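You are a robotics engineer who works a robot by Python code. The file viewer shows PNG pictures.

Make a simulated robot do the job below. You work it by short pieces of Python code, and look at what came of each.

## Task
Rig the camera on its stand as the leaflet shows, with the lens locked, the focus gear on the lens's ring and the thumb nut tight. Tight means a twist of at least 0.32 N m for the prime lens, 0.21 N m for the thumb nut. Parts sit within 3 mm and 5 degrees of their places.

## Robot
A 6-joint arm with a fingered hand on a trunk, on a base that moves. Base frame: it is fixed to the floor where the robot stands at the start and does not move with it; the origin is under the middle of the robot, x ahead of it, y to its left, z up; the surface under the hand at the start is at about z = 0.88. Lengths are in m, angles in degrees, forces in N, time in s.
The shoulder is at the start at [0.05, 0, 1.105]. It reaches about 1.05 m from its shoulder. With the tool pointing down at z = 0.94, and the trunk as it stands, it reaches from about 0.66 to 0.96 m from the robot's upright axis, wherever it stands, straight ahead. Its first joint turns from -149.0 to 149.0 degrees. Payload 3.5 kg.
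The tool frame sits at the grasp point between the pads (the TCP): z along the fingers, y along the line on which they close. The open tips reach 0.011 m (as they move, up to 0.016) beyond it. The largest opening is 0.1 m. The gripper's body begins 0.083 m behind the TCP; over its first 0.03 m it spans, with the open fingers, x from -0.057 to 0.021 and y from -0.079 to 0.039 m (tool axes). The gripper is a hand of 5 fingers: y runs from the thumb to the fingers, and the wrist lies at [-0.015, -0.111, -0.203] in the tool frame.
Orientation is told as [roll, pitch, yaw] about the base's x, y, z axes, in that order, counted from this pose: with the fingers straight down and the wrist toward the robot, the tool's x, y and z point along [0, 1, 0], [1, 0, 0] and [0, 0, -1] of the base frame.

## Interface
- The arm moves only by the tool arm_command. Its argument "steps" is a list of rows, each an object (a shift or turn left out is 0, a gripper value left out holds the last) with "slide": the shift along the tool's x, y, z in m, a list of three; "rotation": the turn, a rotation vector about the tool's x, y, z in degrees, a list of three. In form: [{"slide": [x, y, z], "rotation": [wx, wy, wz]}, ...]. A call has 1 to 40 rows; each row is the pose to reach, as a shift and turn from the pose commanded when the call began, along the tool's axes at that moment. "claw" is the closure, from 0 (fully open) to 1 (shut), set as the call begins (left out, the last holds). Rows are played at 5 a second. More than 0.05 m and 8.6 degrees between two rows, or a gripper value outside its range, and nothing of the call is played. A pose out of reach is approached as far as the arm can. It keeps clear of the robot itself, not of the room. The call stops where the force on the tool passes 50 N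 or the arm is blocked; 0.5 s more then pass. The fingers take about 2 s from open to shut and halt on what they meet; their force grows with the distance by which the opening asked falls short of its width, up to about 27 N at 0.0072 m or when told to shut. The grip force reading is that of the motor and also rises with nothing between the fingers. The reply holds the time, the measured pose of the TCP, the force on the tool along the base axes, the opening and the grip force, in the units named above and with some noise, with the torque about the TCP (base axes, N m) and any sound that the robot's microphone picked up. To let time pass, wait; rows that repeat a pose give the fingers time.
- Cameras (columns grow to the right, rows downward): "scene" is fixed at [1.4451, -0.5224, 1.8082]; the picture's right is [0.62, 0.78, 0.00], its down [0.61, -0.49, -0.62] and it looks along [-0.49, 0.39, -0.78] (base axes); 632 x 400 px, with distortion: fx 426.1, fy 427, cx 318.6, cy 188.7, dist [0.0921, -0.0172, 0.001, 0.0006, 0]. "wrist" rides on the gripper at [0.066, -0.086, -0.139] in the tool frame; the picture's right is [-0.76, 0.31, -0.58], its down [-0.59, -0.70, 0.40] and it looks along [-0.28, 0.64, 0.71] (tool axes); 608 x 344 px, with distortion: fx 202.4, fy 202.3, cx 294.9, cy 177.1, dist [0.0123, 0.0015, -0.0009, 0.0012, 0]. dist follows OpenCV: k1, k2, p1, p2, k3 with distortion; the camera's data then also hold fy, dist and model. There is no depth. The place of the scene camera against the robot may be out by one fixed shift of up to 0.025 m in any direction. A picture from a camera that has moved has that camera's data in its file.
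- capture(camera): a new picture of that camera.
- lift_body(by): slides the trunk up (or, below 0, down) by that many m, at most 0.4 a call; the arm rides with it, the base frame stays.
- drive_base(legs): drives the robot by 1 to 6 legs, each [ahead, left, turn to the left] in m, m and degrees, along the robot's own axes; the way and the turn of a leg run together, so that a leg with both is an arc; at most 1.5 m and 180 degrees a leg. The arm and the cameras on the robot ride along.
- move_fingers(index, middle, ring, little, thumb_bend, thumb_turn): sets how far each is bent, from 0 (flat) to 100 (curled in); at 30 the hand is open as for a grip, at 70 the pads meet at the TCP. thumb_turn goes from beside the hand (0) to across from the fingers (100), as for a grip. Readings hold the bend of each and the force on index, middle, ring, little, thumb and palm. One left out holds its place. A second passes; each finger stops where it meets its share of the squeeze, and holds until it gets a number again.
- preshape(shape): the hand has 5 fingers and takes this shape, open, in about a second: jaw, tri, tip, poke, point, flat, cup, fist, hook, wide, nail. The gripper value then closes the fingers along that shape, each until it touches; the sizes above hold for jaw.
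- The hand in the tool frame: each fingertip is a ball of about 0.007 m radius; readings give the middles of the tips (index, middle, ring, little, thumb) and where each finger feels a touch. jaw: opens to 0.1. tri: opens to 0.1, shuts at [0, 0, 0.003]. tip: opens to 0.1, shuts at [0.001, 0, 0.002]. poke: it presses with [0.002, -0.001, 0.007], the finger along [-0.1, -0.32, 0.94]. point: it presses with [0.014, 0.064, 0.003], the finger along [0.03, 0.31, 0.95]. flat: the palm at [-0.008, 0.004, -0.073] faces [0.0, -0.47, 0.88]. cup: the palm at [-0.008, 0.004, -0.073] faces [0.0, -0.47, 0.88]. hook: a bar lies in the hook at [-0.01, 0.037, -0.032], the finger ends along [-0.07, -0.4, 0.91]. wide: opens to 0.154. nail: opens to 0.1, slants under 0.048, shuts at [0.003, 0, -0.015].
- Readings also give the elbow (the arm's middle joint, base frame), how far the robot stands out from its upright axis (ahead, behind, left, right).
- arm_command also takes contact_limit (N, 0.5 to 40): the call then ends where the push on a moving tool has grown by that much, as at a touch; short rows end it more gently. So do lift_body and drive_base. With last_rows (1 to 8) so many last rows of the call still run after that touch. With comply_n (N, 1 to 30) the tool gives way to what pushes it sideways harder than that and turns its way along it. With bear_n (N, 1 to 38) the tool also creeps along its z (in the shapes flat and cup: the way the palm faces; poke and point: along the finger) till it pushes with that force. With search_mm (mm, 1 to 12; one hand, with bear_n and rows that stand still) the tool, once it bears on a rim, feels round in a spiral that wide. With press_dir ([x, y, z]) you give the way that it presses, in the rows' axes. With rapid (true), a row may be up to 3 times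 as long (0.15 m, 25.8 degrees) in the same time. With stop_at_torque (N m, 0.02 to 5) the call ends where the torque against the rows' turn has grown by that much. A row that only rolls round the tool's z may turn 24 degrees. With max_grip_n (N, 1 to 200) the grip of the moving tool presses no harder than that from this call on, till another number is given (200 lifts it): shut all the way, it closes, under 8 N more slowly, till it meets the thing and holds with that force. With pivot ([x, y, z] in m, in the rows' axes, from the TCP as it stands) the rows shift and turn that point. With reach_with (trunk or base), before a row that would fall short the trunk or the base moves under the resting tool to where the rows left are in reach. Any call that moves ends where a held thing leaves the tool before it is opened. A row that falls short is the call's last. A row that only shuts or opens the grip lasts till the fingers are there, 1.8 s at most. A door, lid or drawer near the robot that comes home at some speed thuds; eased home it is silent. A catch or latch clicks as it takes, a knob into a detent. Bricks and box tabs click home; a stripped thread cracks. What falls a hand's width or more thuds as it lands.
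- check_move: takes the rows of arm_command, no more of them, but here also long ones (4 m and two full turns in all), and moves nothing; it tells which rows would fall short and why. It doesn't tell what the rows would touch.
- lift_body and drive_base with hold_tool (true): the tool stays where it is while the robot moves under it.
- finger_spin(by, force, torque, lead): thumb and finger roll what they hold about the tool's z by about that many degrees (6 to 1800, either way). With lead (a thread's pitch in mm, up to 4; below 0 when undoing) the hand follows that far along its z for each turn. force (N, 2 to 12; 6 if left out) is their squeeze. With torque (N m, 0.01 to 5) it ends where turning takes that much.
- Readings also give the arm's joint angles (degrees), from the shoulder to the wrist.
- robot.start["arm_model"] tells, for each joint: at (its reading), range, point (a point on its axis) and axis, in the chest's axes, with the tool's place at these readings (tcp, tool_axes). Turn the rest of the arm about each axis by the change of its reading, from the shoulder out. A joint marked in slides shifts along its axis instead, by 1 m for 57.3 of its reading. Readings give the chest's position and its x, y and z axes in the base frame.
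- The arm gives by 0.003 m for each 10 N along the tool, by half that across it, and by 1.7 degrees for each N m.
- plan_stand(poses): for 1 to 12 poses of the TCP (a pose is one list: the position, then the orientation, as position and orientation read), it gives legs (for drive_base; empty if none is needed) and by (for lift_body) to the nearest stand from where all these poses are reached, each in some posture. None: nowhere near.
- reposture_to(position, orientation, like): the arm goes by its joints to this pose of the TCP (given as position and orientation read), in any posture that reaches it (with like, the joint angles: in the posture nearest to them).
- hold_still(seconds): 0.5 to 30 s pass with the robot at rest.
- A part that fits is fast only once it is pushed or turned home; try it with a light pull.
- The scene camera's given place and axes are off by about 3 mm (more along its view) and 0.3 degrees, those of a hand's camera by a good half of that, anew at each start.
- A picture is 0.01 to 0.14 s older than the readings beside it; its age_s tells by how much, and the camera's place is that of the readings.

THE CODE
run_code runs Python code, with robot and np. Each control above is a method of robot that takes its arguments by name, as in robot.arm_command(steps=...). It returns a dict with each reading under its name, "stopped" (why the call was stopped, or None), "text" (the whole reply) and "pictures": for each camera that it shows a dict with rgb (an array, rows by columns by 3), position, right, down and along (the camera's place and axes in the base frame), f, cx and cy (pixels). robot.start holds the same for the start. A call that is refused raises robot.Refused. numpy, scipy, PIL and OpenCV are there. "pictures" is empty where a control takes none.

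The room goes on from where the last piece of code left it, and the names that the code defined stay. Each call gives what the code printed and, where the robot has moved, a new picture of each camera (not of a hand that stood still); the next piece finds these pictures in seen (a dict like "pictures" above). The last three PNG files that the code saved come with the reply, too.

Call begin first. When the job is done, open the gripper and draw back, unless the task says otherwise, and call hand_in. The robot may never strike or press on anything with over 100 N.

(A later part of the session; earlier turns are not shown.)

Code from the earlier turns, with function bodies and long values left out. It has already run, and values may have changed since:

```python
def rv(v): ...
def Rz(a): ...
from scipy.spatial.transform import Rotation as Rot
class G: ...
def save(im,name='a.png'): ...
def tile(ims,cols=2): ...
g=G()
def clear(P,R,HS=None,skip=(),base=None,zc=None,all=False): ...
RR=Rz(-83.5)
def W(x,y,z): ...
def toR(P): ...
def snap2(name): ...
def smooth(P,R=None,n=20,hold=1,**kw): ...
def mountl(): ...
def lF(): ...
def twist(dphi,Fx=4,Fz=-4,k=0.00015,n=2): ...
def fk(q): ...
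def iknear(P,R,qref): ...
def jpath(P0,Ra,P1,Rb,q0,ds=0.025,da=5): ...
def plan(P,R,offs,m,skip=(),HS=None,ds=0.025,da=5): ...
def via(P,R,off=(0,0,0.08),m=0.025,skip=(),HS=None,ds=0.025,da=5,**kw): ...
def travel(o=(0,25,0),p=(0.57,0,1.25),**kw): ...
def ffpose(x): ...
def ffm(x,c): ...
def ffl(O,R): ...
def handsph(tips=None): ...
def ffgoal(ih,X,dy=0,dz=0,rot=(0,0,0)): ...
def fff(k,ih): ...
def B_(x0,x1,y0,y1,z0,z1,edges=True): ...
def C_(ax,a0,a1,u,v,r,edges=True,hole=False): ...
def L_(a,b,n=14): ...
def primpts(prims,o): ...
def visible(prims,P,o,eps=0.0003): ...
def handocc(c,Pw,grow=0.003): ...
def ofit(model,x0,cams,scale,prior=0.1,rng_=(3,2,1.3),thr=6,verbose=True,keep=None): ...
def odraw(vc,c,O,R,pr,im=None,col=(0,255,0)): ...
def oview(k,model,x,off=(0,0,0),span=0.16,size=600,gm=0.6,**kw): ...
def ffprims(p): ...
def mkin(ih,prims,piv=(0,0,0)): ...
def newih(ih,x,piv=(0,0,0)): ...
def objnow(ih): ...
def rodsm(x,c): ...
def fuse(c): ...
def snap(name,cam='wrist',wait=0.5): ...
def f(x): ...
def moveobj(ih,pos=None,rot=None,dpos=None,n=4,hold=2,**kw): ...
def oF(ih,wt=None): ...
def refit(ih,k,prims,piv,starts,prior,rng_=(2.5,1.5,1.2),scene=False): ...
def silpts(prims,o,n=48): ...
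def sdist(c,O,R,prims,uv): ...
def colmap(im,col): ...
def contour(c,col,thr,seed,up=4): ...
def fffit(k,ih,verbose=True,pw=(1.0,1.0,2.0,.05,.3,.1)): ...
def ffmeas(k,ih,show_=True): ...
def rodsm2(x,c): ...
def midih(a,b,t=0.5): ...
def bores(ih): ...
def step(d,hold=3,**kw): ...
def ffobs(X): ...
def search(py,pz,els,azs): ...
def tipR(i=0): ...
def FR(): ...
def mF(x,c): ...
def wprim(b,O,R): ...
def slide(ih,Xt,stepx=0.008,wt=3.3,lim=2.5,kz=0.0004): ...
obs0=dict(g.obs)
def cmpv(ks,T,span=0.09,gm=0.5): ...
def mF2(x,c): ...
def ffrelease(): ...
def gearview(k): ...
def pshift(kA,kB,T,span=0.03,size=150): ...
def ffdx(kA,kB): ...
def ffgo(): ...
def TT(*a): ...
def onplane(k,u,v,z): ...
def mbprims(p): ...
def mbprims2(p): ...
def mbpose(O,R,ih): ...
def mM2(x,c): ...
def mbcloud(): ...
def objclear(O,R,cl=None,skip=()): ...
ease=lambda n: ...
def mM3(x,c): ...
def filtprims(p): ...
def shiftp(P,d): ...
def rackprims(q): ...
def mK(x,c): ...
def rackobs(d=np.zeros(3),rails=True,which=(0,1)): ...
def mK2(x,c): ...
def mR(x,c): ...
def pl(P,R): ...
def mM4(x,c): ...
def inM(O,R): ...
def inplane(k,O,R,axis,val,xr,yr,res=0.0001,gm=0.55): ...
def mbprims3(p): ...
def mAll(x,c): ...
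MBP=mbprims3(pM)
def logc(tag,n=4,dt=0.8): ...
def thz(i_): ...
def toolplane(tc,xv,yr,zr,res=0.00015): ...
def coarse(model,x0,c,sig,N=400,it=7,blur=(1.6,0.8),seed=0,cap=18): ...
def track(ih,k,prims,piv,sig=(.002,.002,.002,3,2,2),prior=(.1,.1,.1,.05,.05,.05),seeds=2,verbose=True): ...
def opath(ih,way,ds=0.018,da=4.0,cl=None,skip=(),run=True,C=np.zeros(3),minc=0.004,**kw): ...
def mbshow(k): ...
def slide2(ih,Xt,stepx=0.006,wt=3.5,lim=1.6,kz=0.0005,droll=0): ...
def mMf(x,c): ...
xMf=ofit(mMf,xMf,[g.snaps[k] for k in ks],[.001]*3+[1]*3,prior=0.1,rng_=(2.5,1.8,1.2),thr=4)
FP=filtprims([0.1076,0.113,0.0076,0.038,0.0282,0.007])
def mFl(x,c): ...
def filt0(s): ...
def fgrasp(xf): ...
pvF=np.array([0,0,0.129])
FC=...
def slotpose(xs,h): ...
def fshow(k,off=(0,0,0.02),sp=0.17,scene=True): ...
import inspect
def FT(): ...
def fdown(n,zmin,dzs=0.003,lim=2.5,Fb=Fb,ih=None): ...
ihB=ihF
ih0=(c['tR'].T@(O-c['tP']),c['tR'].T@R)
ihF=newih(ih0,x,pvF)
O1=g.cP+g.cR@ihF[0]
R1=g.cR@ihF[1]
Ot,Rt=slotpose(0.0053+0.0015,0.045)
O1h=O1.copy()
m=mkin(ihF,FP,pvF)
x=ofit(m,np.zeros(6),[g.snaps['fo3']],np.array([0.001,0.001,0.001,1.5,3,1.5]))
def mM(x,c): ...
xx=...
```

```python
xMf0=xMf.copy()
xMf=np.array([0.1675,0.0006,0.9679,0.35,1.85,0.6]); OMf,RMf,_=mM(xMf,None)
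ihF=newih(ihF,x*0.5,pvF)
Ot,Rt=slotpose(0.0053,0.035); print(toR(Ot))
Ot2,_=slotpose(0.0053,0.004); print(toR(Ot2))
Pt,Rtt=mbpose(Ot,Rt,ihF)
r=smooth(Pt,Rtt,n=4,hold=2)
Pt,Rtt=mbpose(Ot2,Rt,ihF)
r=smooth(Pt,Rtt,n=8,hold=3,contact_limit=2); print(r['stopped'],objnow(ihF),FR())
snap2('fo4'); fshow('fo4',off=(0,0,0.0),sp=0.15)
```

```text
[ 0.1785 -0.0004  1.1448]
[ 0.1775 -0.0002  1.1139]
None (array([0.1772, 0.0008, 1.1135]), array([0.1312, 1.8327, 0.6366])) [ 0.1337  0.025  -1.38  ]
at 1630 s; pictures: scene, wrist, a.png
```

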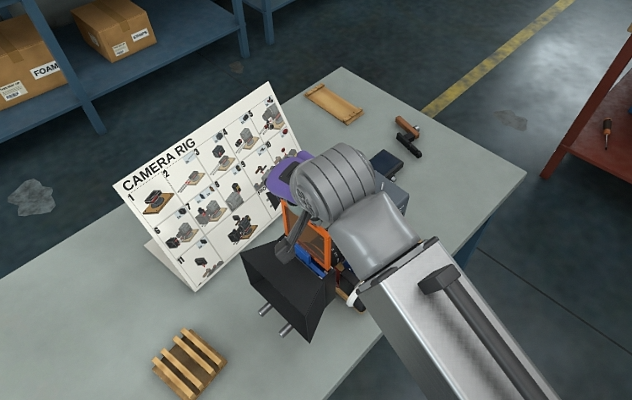

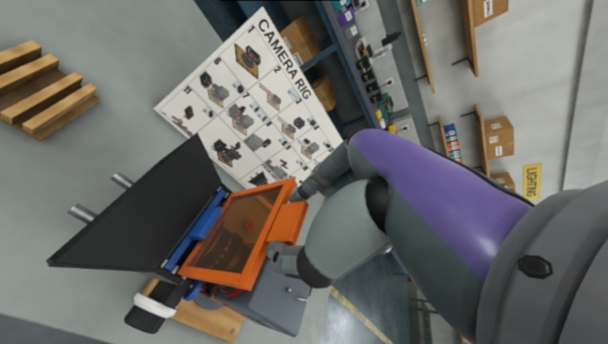

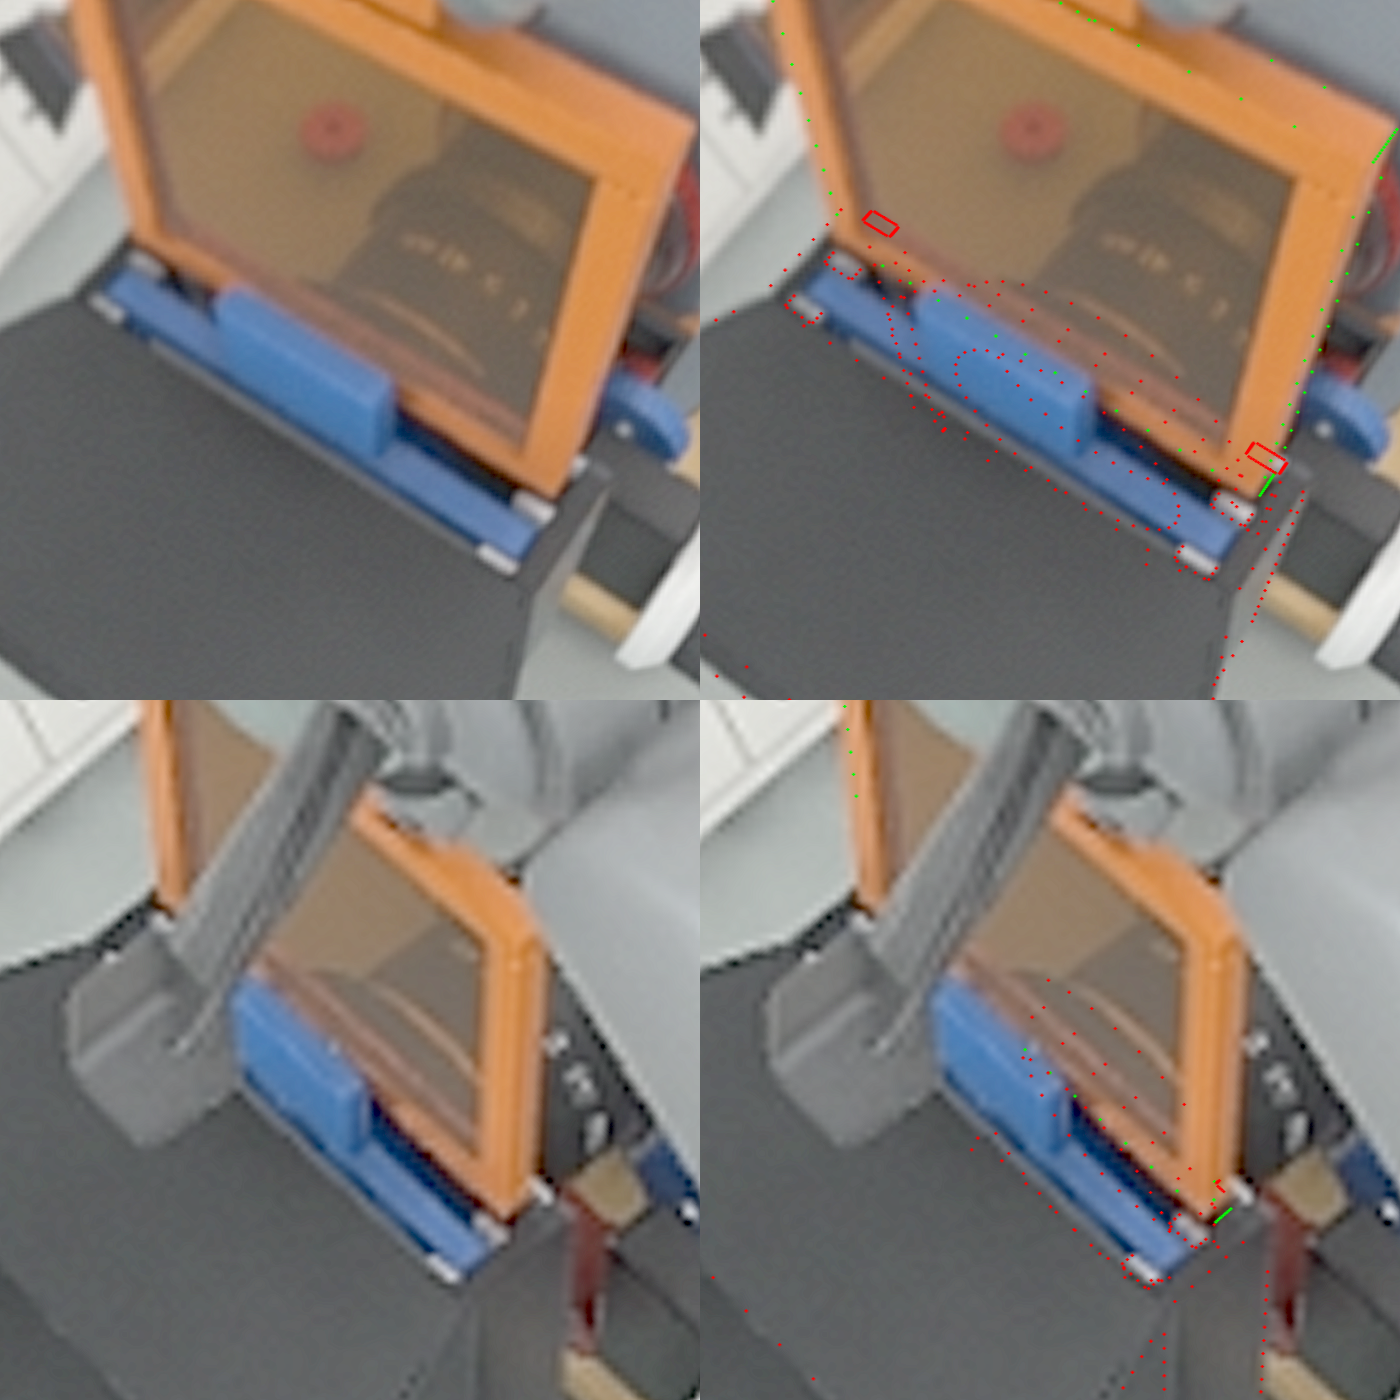

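```python
Fb=np.array([0.0,0.0,-1.25])
for i in range(7):
    F=step([0,0,-0.0015],hold=3)
    print(i,objnow(ihF)[0],np.round(F-Fb,2))
    if F[2]-Fb[2]>0.8: break
snap2('fo5'); fshow('fo5',off=(0,0,0.0),sp=0.15,scene=False)
```

```text
0 [0.1772 0.0005 1.1115] [-0.16  0.23  0.31]
1 [0.1776 0.001  1.1103] [-0.15  0.17  0.01]
2 [0.1792 0.0014 1.1082] [-0.1   0.28  0.44]
3 [ 0.1777 -0.0011  1.1079] [0.26 0.63 0.63]
4 [0.1781 0.     1.1073] [ 0.17 -0.23  3.03]
at 1635 s; pictures: scene, wrist, a.png
```

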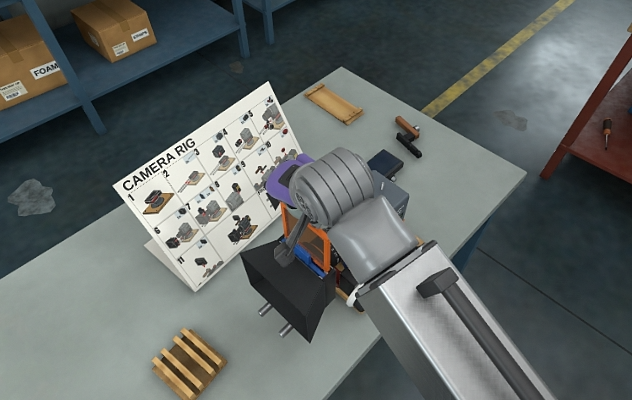

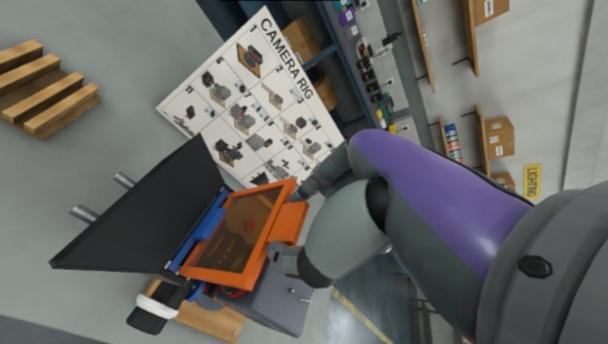

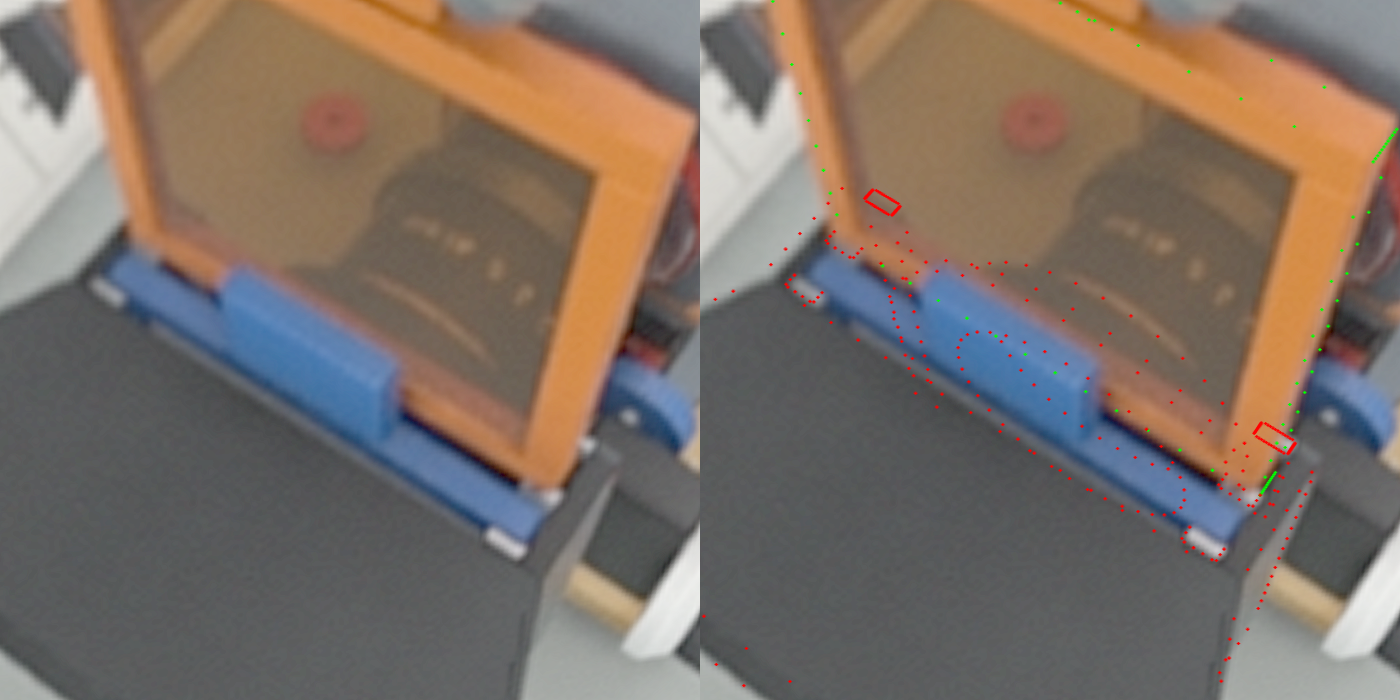

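```python
F=step([0,0,0.003],hold=3); print(F-Fb)
F=step([-0.002,0,0],hold=3); print(F-Fb,objnow(ihF)[0])
for i in range(8):
    F=step([0,0,-0.001],hold=3)
    print(i,objnow(ihF)[0],np.round(F-Fb,2))
    if F[2]-Fb[2]>1.0: break
snap2('fo6'); fshow('fo6',off=(0,0,0.0),sp=0.15,scene=False)
```

```text
[-0.024  -0.2992 -0.06  ]
[0.1385 0.1553 0.06  ] [0.1767 0.0008 1.1099]
0 [0.1764 0.0006 1.1084] [-0.11  0.37  0.78]
1 [ 0.1766 -0.      1.1076] [ 0.15 -0.26  3.15]
at 1639 s; pictures: scene, wrist, a.png
```

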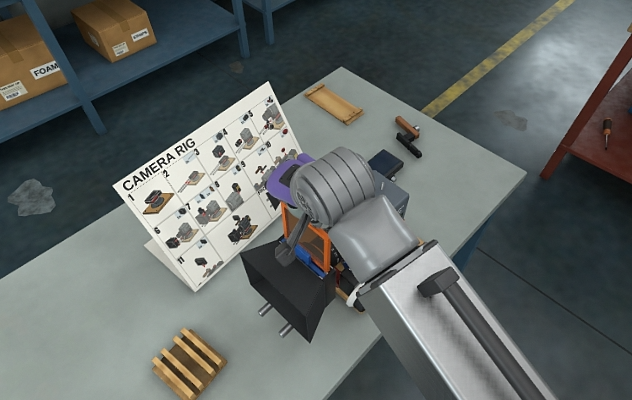

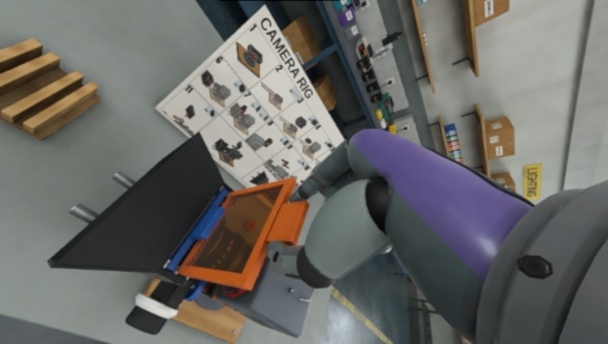

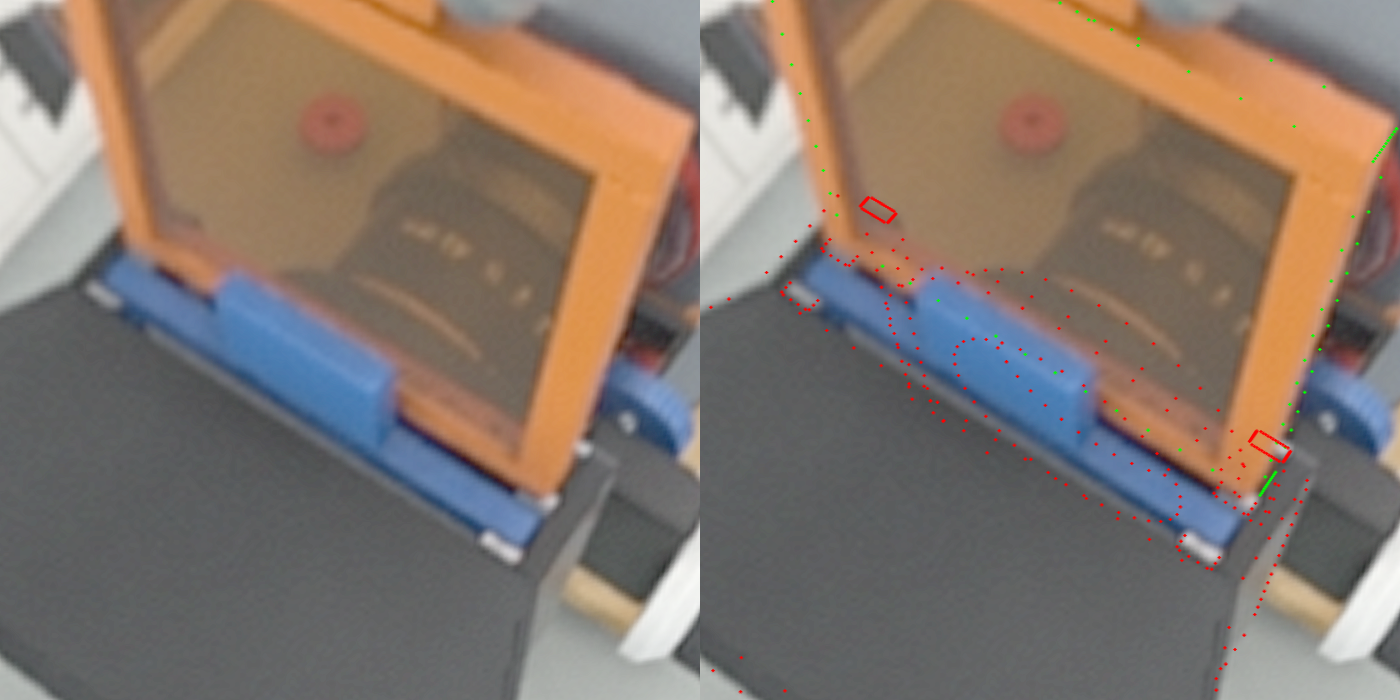

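```python
F=step([0,0,0.005],hold=5); print(F-Fb)
snap2('fo7')
m=mkin(ihF,FP,pvF)
x=ofit(m,np.zeros(6),[g.snaps['fo7']],np.array([0.0005,0.0005,0.0005,1.0,3,1.0]))
x4=ofit(m,np.zeros(6),[g.snaps['fo4']],np.array([0.0005,0.0005,0.0005,1.0,3,1.0]))
ihF=newih(ihF,x,pvF); print(objnow(ihF))
xx=ofit(mM,xMf,[g.snaps['fo7']],np.array([0.002,0.001,0.001,0.7,1,0.7]))
O,R,_=mM(xx,None); print(R.T@(g.P+g.R@ihF[0]-O))
fshow('fo7',off=(0,0,0.0),sp=0.15)
```

```text
[-0.1265 -0.2271  0.18  ]
fit [ 0.0002  0.0001 -0.0004 -0.763  -1.5896 -0.5766] n [113] med 0.15
fit [ 0.0002  0.0003  0.0001 -0.4713 -0.3913  0.341 ] n [110] med 0.18
(array([ 0.1818, -0.0017,  1.1103]), array([-0.6419,  0.225 ,  0.153 ]))
fit [0.1677 0.0005 0.967  0.4376 1.8865 0.972 ] n [236] med 0.26
[ 0.0093 -0.0013  0.1437]
at 1641 s; pictures: scene, wrist, a.png
```

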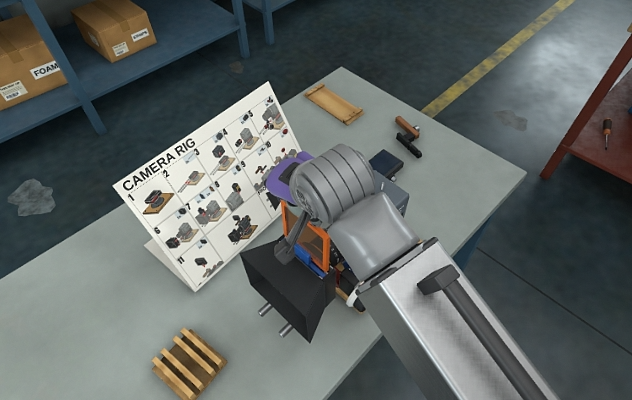

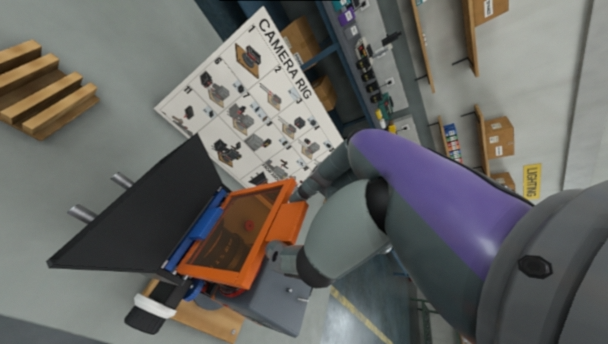

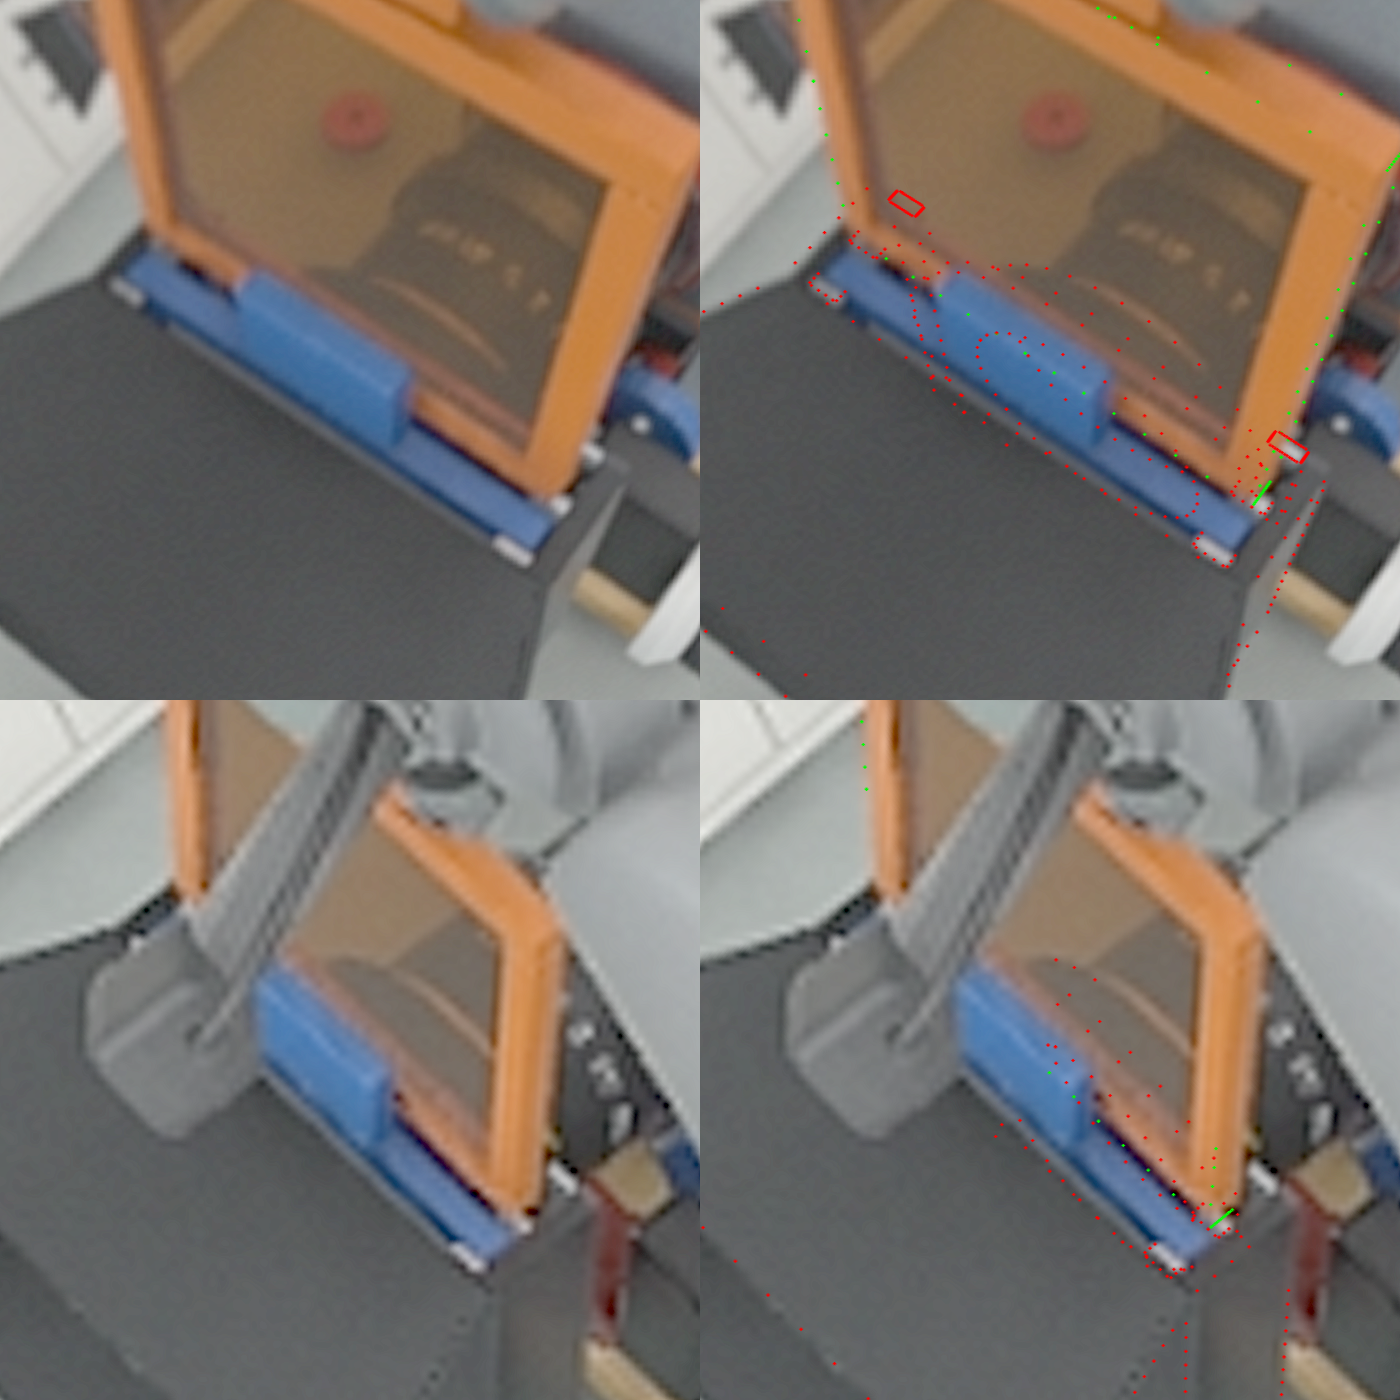

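```python
xMf=np.array([0.1677,0.0005,0.9672,0.4,1.87,0.8]); OMf,RMf,_=mM(xMf,None)
Ot,Rt=slotpose(0.0053,0.003)
Pt,Rtt=mbpose(Ot,Rt,ihF)
print(toR(Pt)-toR(g.P), toR(g.cP)-toR(g.P))
r=smooth(Pt,Rtt,n=6,hold=4)
snap2('fo8')
def frel(k):
    m=mkin(ihF,FP,pvF)
    x=ofit(m,np.zeros(6),[g.snaps[k]],np.array([0.0005,0.0005,0.0005,1.0,3,1.0]))
    xx=ofit(mM,xMf,[g.snaps[k]],np.array([0.002,0.001,0.001,0.7,1,0.7]))
    O,R,_=mM(xx,None); Of,Rf,_=m(x,g.snaps[k]); print('rel',R.T@(Of-O),Rot.from_matrix(R.T@Rf).as_rotvec(degrees=True))
    return x
x=frel('fo8')
fshow('fo8',off=(0,0,0.0),sp=0.15)
```

```text
[-0.0002 -0.0011  0.0017] [-0.0024 -0.0007  0.0016]
fit [-0.0003  0.0003  0.0005  0.3582 -0.051   1.5916] n [109] med 0.19
fit [0.167  0.0002 0.9665 0.426  1.822  1.0304] n [236] med 0.23
rel [0.0072 0.0017 0.1447] [ 0.1347 -0.2645  1.3003]
at 1643 s; pictures: scene, wrist, a.png
```

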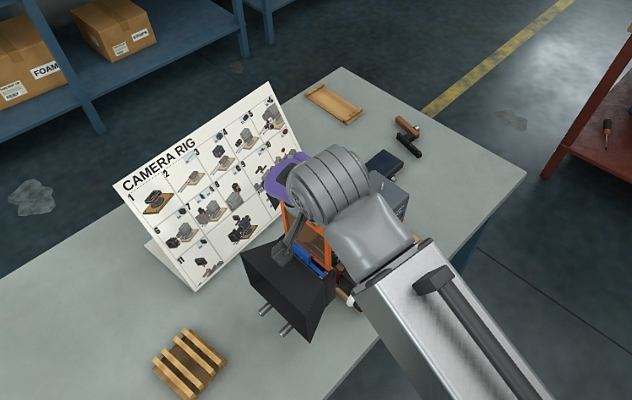

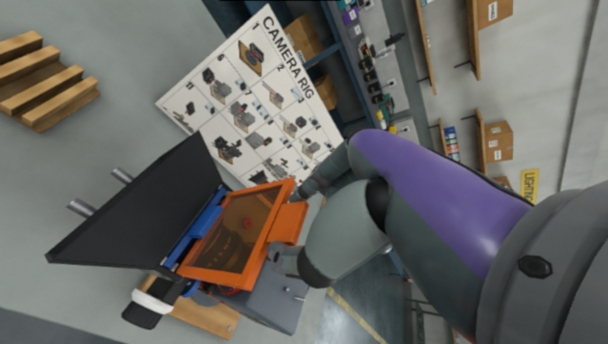

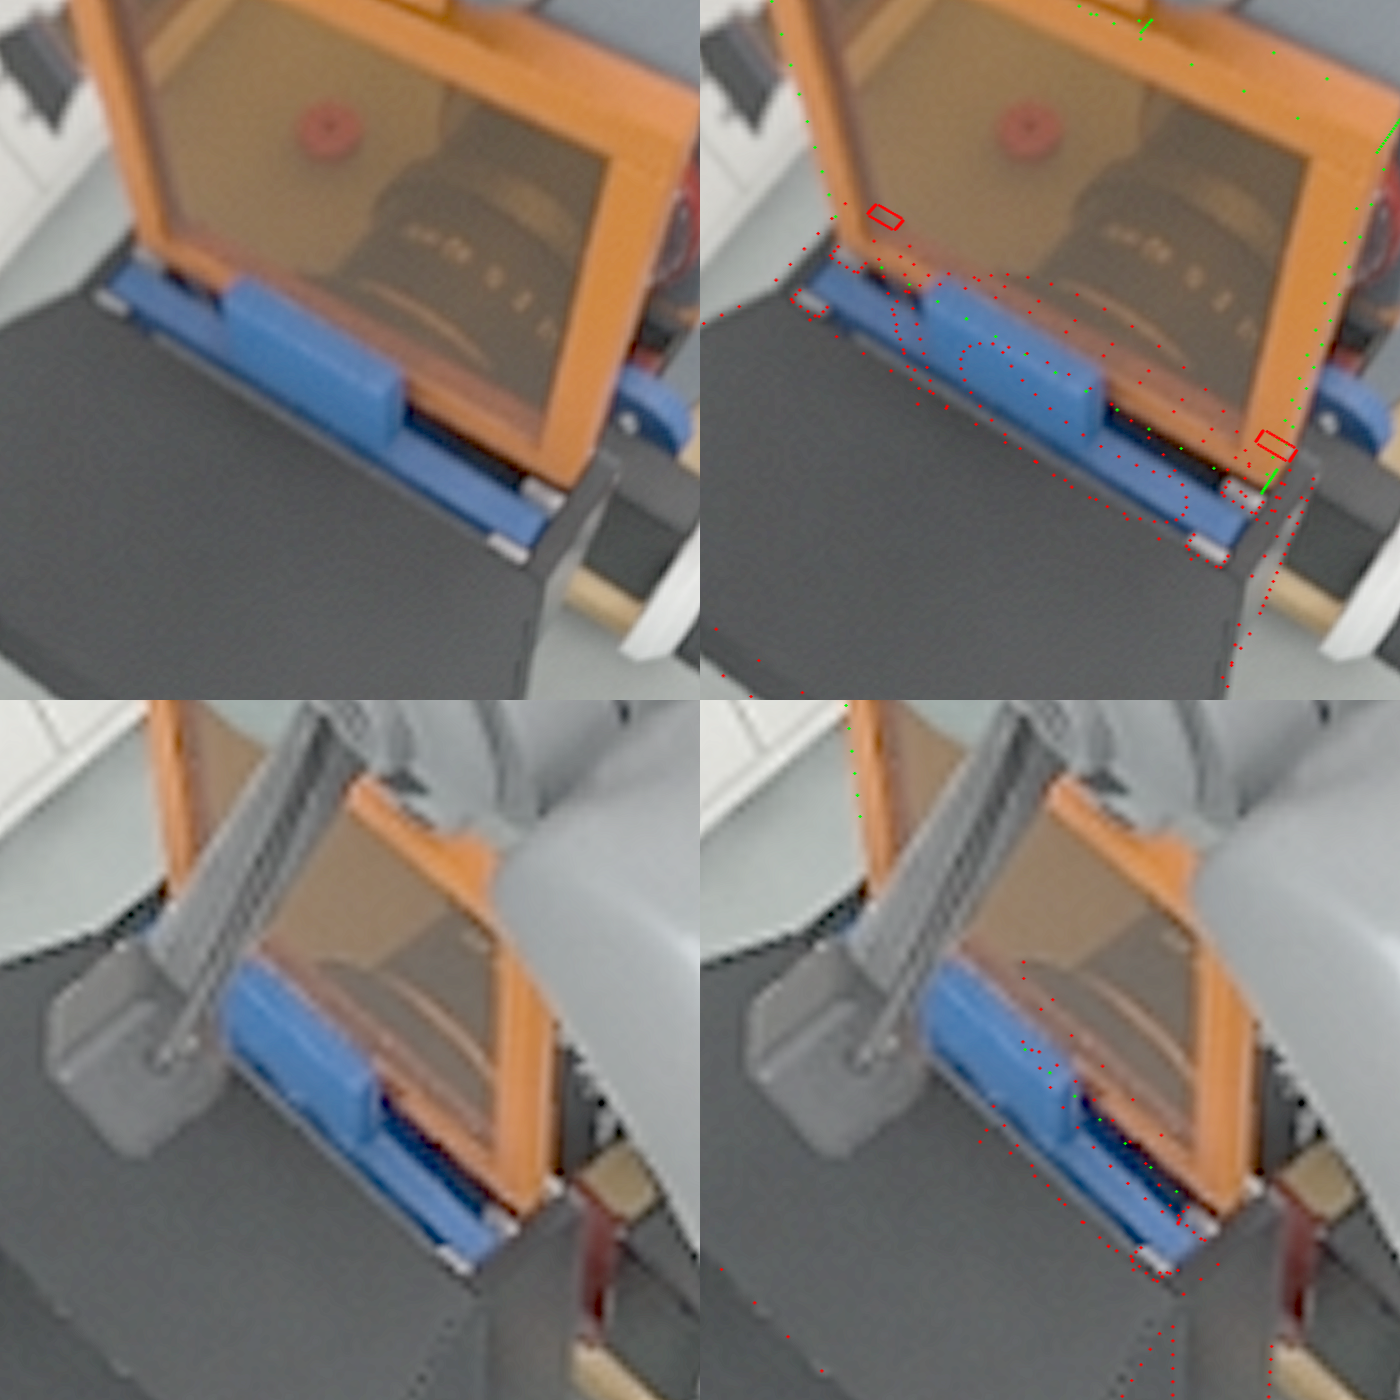

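```python
ihO=newih(ihF,x,pvF); xMk=xMf.copy()
ihF=ihB; xMf=np.array([0.1676,0.001,0.9671,0.58,1.05,0.45])
frel('fa1'); frel('fa2')
ihF=ihO; xMf=xMk
frel('fo4')
```

```text
fit [-0.0001 -0.0002  0.      0.3123  0.0986 -0.0946] n [112] med 0.21
fit [0.1677 0.0005 0.9669 0.5454 0.9331 0.2906] n [199] med 0.21
rel [0.0177 0.0013 0.1475] [ 0.1139 -0.4794 -1.0032]
fit [ 0.0004  0.0006  0.0007 -0.0877 -0.3887  0.1066] n [113] med 0.18
fit [0.1676 0.0014 0.9671 0.5807 1.1177 0.4964] n [199] med 0.17
rel [0.0193 0.0001 0.1388] [-0.3205 -1.1659 -0.9899]
fit [ 0.0003 -0.0001 -0.0001 -0.0421  1.2315 -0.6713] n [110] med 0.19
fit [0.1666 0.0008 0.9673 0.4248 1.803  0.6588] n [244] med 0.25
rel [0.0064 0.     0.1456] [-0.745  -0.4295  0.3526]
at 1643 s; pictures: none, as the robot has not moved
```

```python
r=moveobj(ihF,dpos=[-0.0027,-0.0012,0.001],rot=objnow(ihF)[1]+np.array([0,0,-1.5]),n=4,hold=4)
snap2('fo9'); x=frel('fo9')
for i in range(10):
    F=step([0,0,-0.0012],hold=3)
    print(i,objnow(ihF)[0],np.round(F-Fb,2))
    if F[2]-Fb[2]>0.9: break
snap2('fo10'); frel('fo10'); fshow('fo10',off=(0,0,0.0),sp=0.15,scene=False)
```

```text
fit [ 0.0001 -0.      0.      0.0764 -0.2166 -0.0059] n [113] med 0.18
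fit [0.1666 0.0003 0.9683 0.389  2.0349 0.9004] n [249] med 0.25
rel [0.0051 0.0009 0.1458] [ 0.4125 -0.6167 -0.1674]
0 [ 0.1754 -0.0003  1.1102] [-0.46 -0.08  0.38]
1 [0.1779 0.0002 1.1116] [ 0.01 -0.36  0.05]
2 [ 0.1779 -0.0007  1.108 ] [-0.13 -0.03 -0.04]
3 [ 0.1771 -0.0003  1.1077] [0.09 0.15 0.13]
4 [0.1766 0.0006 1.1078] [-0.23 -0.64  1.07]
fit [ 0.0009 -0.      0.0006 -0.3221 -0.647  -1.5224] n [111] med 0.26
fit [0.1672 0.0009 0.9672 0.5505 1.9759 1.004 ] n [248] med 0.24
rel [0.0067 0.0003 0.1407] [-0.064  -1.0235 -1.7689]
at 1650 s; pictures: scene, wrist, a.png
```

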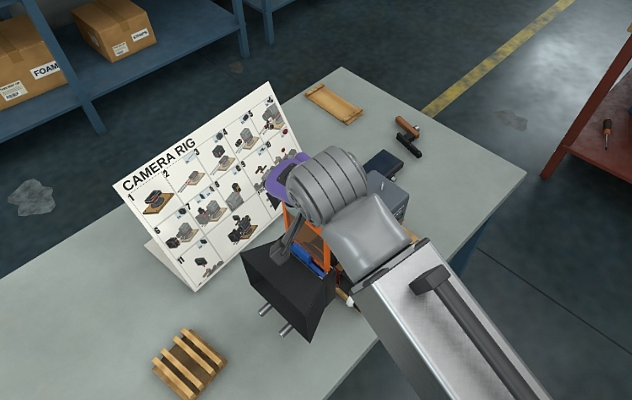

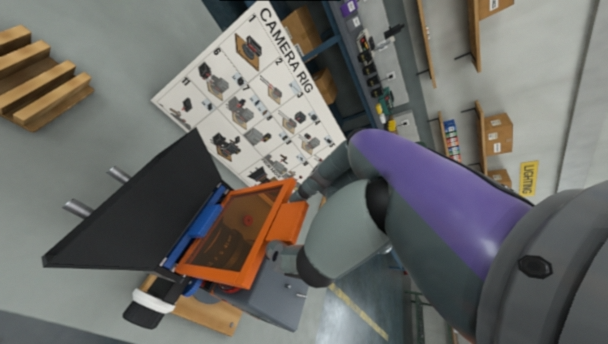

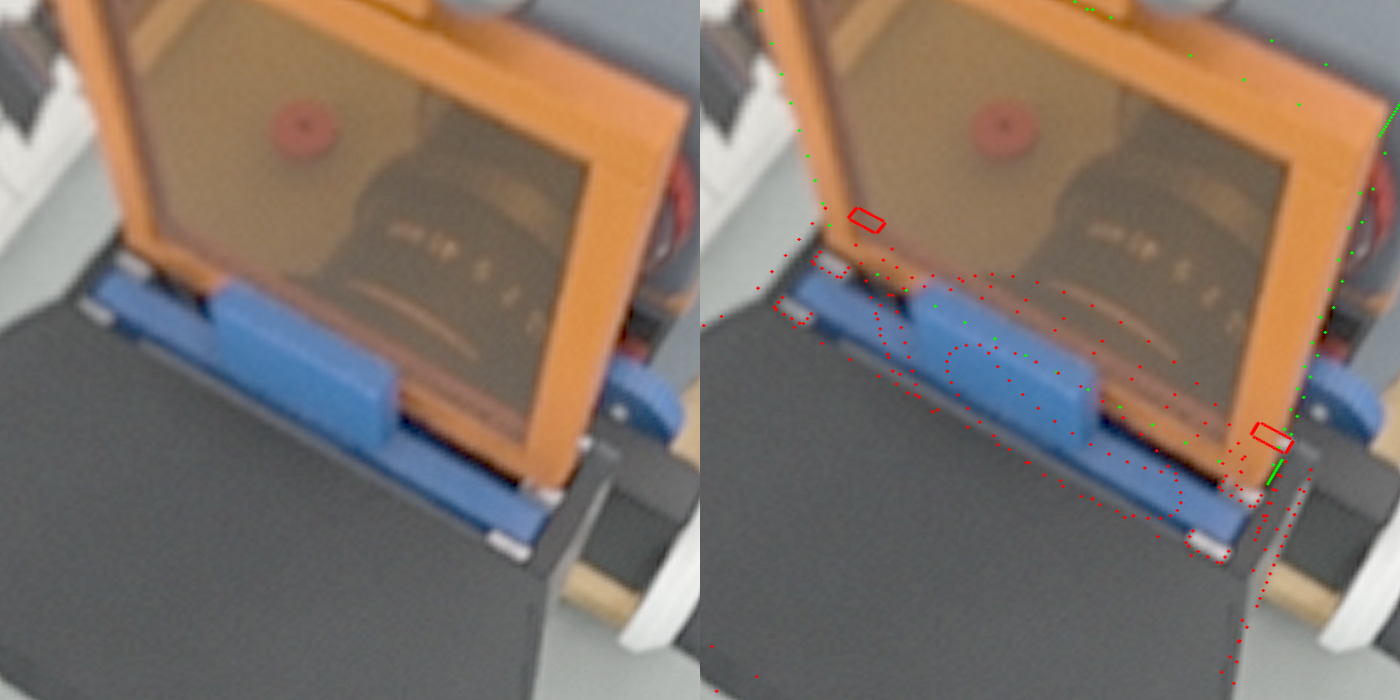

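```python
F=step([0,0,0.0012],hold=3); print(F-Fb)
piv=g.P+g.R@(ihF[0]+ihF[1]@[0,-0.05,0])
Rd=Rz(1.6)
r=smooth(piv+Rd@(g.cP-piv),Rd@g.cR,n=4,hold=4); print(FR()-Fb)
snap2('fo11'); frel('fo11')
for i in range(8):
    F=step([0,0,-0.001],hold=3)
    print(i,objnow(ihF)[0],np.round(F-Fb,2))
    if F[2]-Fb[2]>0.9: break
snap2('fo12'); frel('fo12'); fshow('fo12',off=(0,0,0.0),sp=0.15,scene=False)
```

```text
[-0.0829 -0.0208  0.01  ]
[-0.0746 -0.2129  0.04  ]
fit [-0.0001 -0.0003 -0.0002  0.3081 -0.383   0.1151] n [112] med 0.23
fit [0.1667 0.0007 0.9678 0.5558 1.9888 1.0876] n [244] med 0.27
rel [0.0024 0.0006 0.1405] [ 0.4133 -0.3674  1.5589]
0 [ 0.1735 -0.0008  1.1083] [-0.12 -0.24  0.33]
1 [0.1731 0.0005 1.1049] [-0.07  0.24 -0.09]
2 [0.1731 0.0005 1.105 ] [ 0.28  0.07 -0.42]
3 [0.1739 0.0009 1.1043] [ 0.06 -0.06  0.2 ]
4 [0.1735 0.001  1.1028] [-0.18  0.07 -0.44]
5 [0.1735 0.001  1.1028] [-0.13  0.08 -0.3 ]
6 [0.1725 0.0006 1.1014] [0.41 0.09 0.22]
7 [ 0.1721 -0.0011  1.1013] [-0.19 -0.2   0.13]
fit [ 0.0002 -0.0001  0.     -0.2065 -1.0992 -0.2793] n [112] med 0.17
fit [0.1658 0.0005 0.9672 0.5996 1.8779 1.0952] n [240] med 0.26
rel [ 0.0048 -0.0002  0.1335] [-0.1101 -1.0179  1.165 ]
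at 1661 s; pictures: scene, wrist, a.png
```

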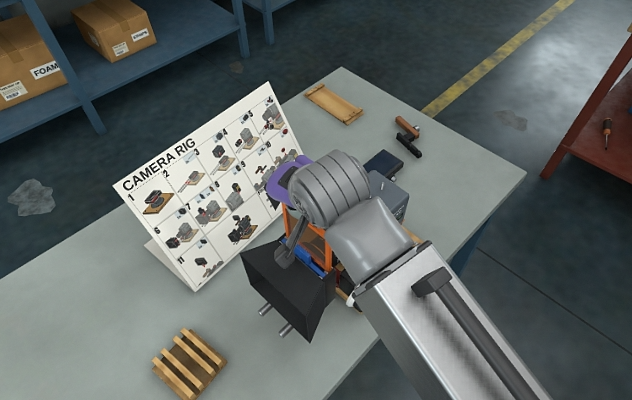

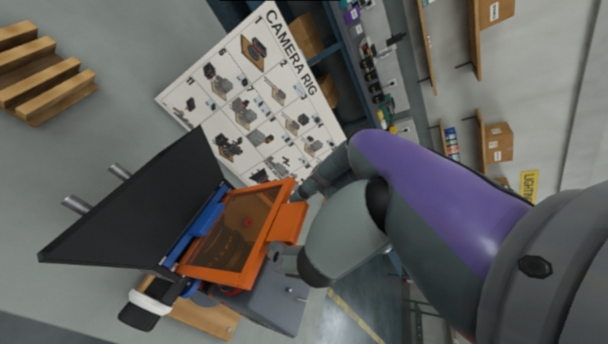

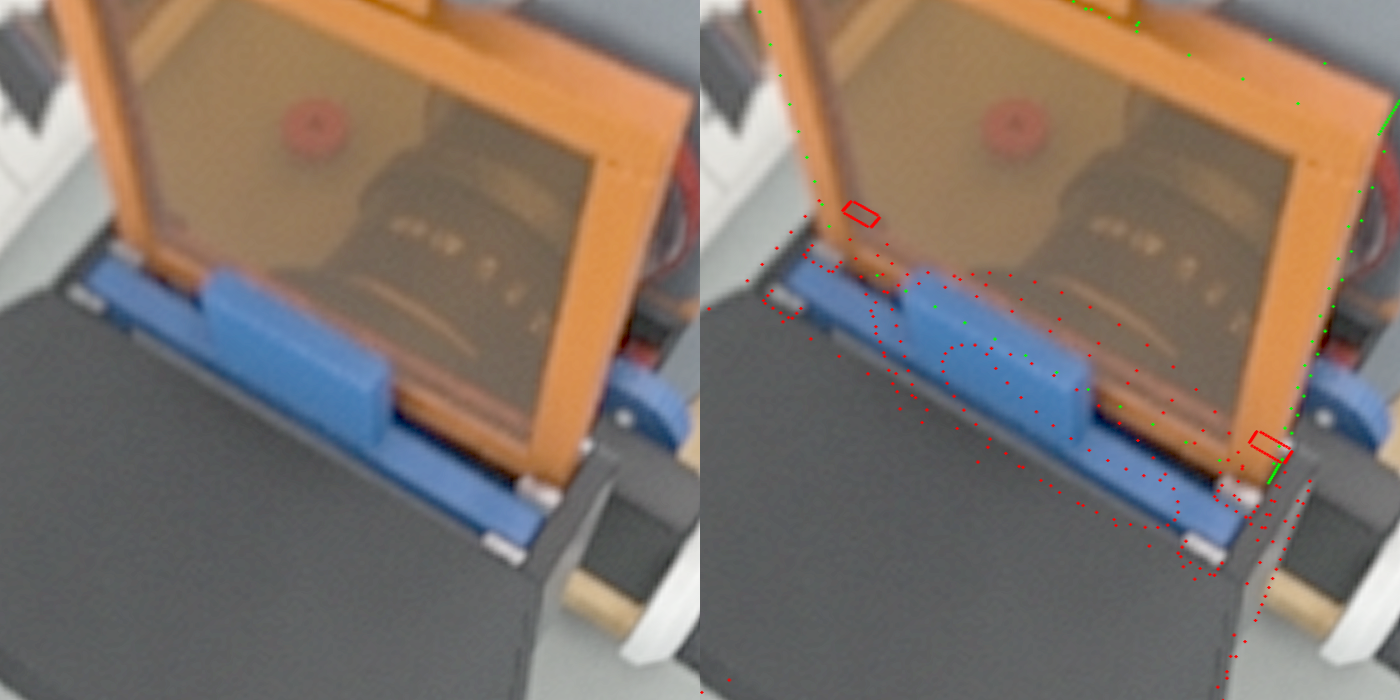

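```python
r=smooth(g.cP+RR@[0.001,0,-0.004],Rz(-0.8)@g.cR,n=3,hold=3); print(FR()-Fb)
def fdown(n,zmin,dzs=0.004,lim=2.5,Fb=Fb,ih=None,ax=(-0.033,0.007)):
    ih=ihF if ih is None else ih
    F=FR()
    for i in range(n):
        d=F-Fb; lat=np.clip(np.where(abs(d[:2])>0.4,d[:2]*0.0007,0),-0.0008,0.0008)
        dn=dzs if d[2]<1.2 else 0
        F=step([lat[0]+ax[0]*dn,lat[1]+ax[1]*dn,-dn],hold=3)
        p=objnow(ih)[0]; print(i,p,np.round(F-Fb,2))
        if abs(F-Fb).max()>lim or p[2]<zmin: break
print(clear(g.cP+[0,0,-0.1],g.cR,handsph(),('mb',)))
fdown(30,1.008)
snap2('fo13'); fshow('fo13',off=(0,0,0.11),sp=0.17,scene=False)
```

```text
[-0.1533  0.0678 -0.03  ]
(-0.0004891365410991336, 'blue')
0 [0.1752 0.0008 1.0935] [0.52 0.13 0.09]
1 [ 0.1737 -0.0001  1.0891] [-0.19 -0.11  0.1 ]
2 [ 0.174  -0.0001  1.0837] [ 0.02 -0.02 -0.03]
3 [0.1746 0.0008 1.0795] [0.24 0.34 0.28]
4 [0.1731 0.0014 1.0769] [-0.3   0.22 -0.2 ]
5 [0.1727 0.0013 1.0719] [0.16 0.12 0.35]
6 [0.1717 0.0015 1.0681] [ 0.08 -0.24  0.26]
7 [0.173  0.0009 1.0648] [-0.08  0.27 -0.24]
8 [0.1723 0.0009 1.0618] [-0.2  -0.06 -0.11]
9 [0.1731 0.0012 1.0565] [ 0.22  0.43 -0.2 ]
10 [0.1726 0.0009 1.0526] [0.23 0.23 0.19]
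11 [0.1732 0.0005 1.0487] [0.17 0.33 0.09]
12 [0.174  0.0007 1.0449] [ 0.05  0.26 -0.29]
13 [ 0.1731 -0.0003  1.0406] [0.14 0.8  0.48]
14 [0.1742 0.0013 1.0367] [ 0.06 -0.2  -0.11]
15 [0.1735 0.0028 1.0338] [ 0.49 -0.07 -0.14]
16 [0.1743 0.0024 1.0304] [ 0.23 -0.23 -0.26]
17 [0.1726 0.0021 1.0241] [-0.23  0.27 -0.12]
18 [0.1732 0.0015 1.0206] [-0.02  0.47  0.14]
19 [0.1735 0.0015 1.0165] [-0.18 -0.16 -0.18]
20 [0.1724 0.0031 1.012 ] [0.52 0.19 0.15]
21 [0.1733 0.0023 1.0084] [-0.25 -0.06 -0.01]
22 [0.1718 0.002  1.0042] [ 0.16 -0.49 -0.25]
at 1684 s; pictures: scene, wrist, a.png
```

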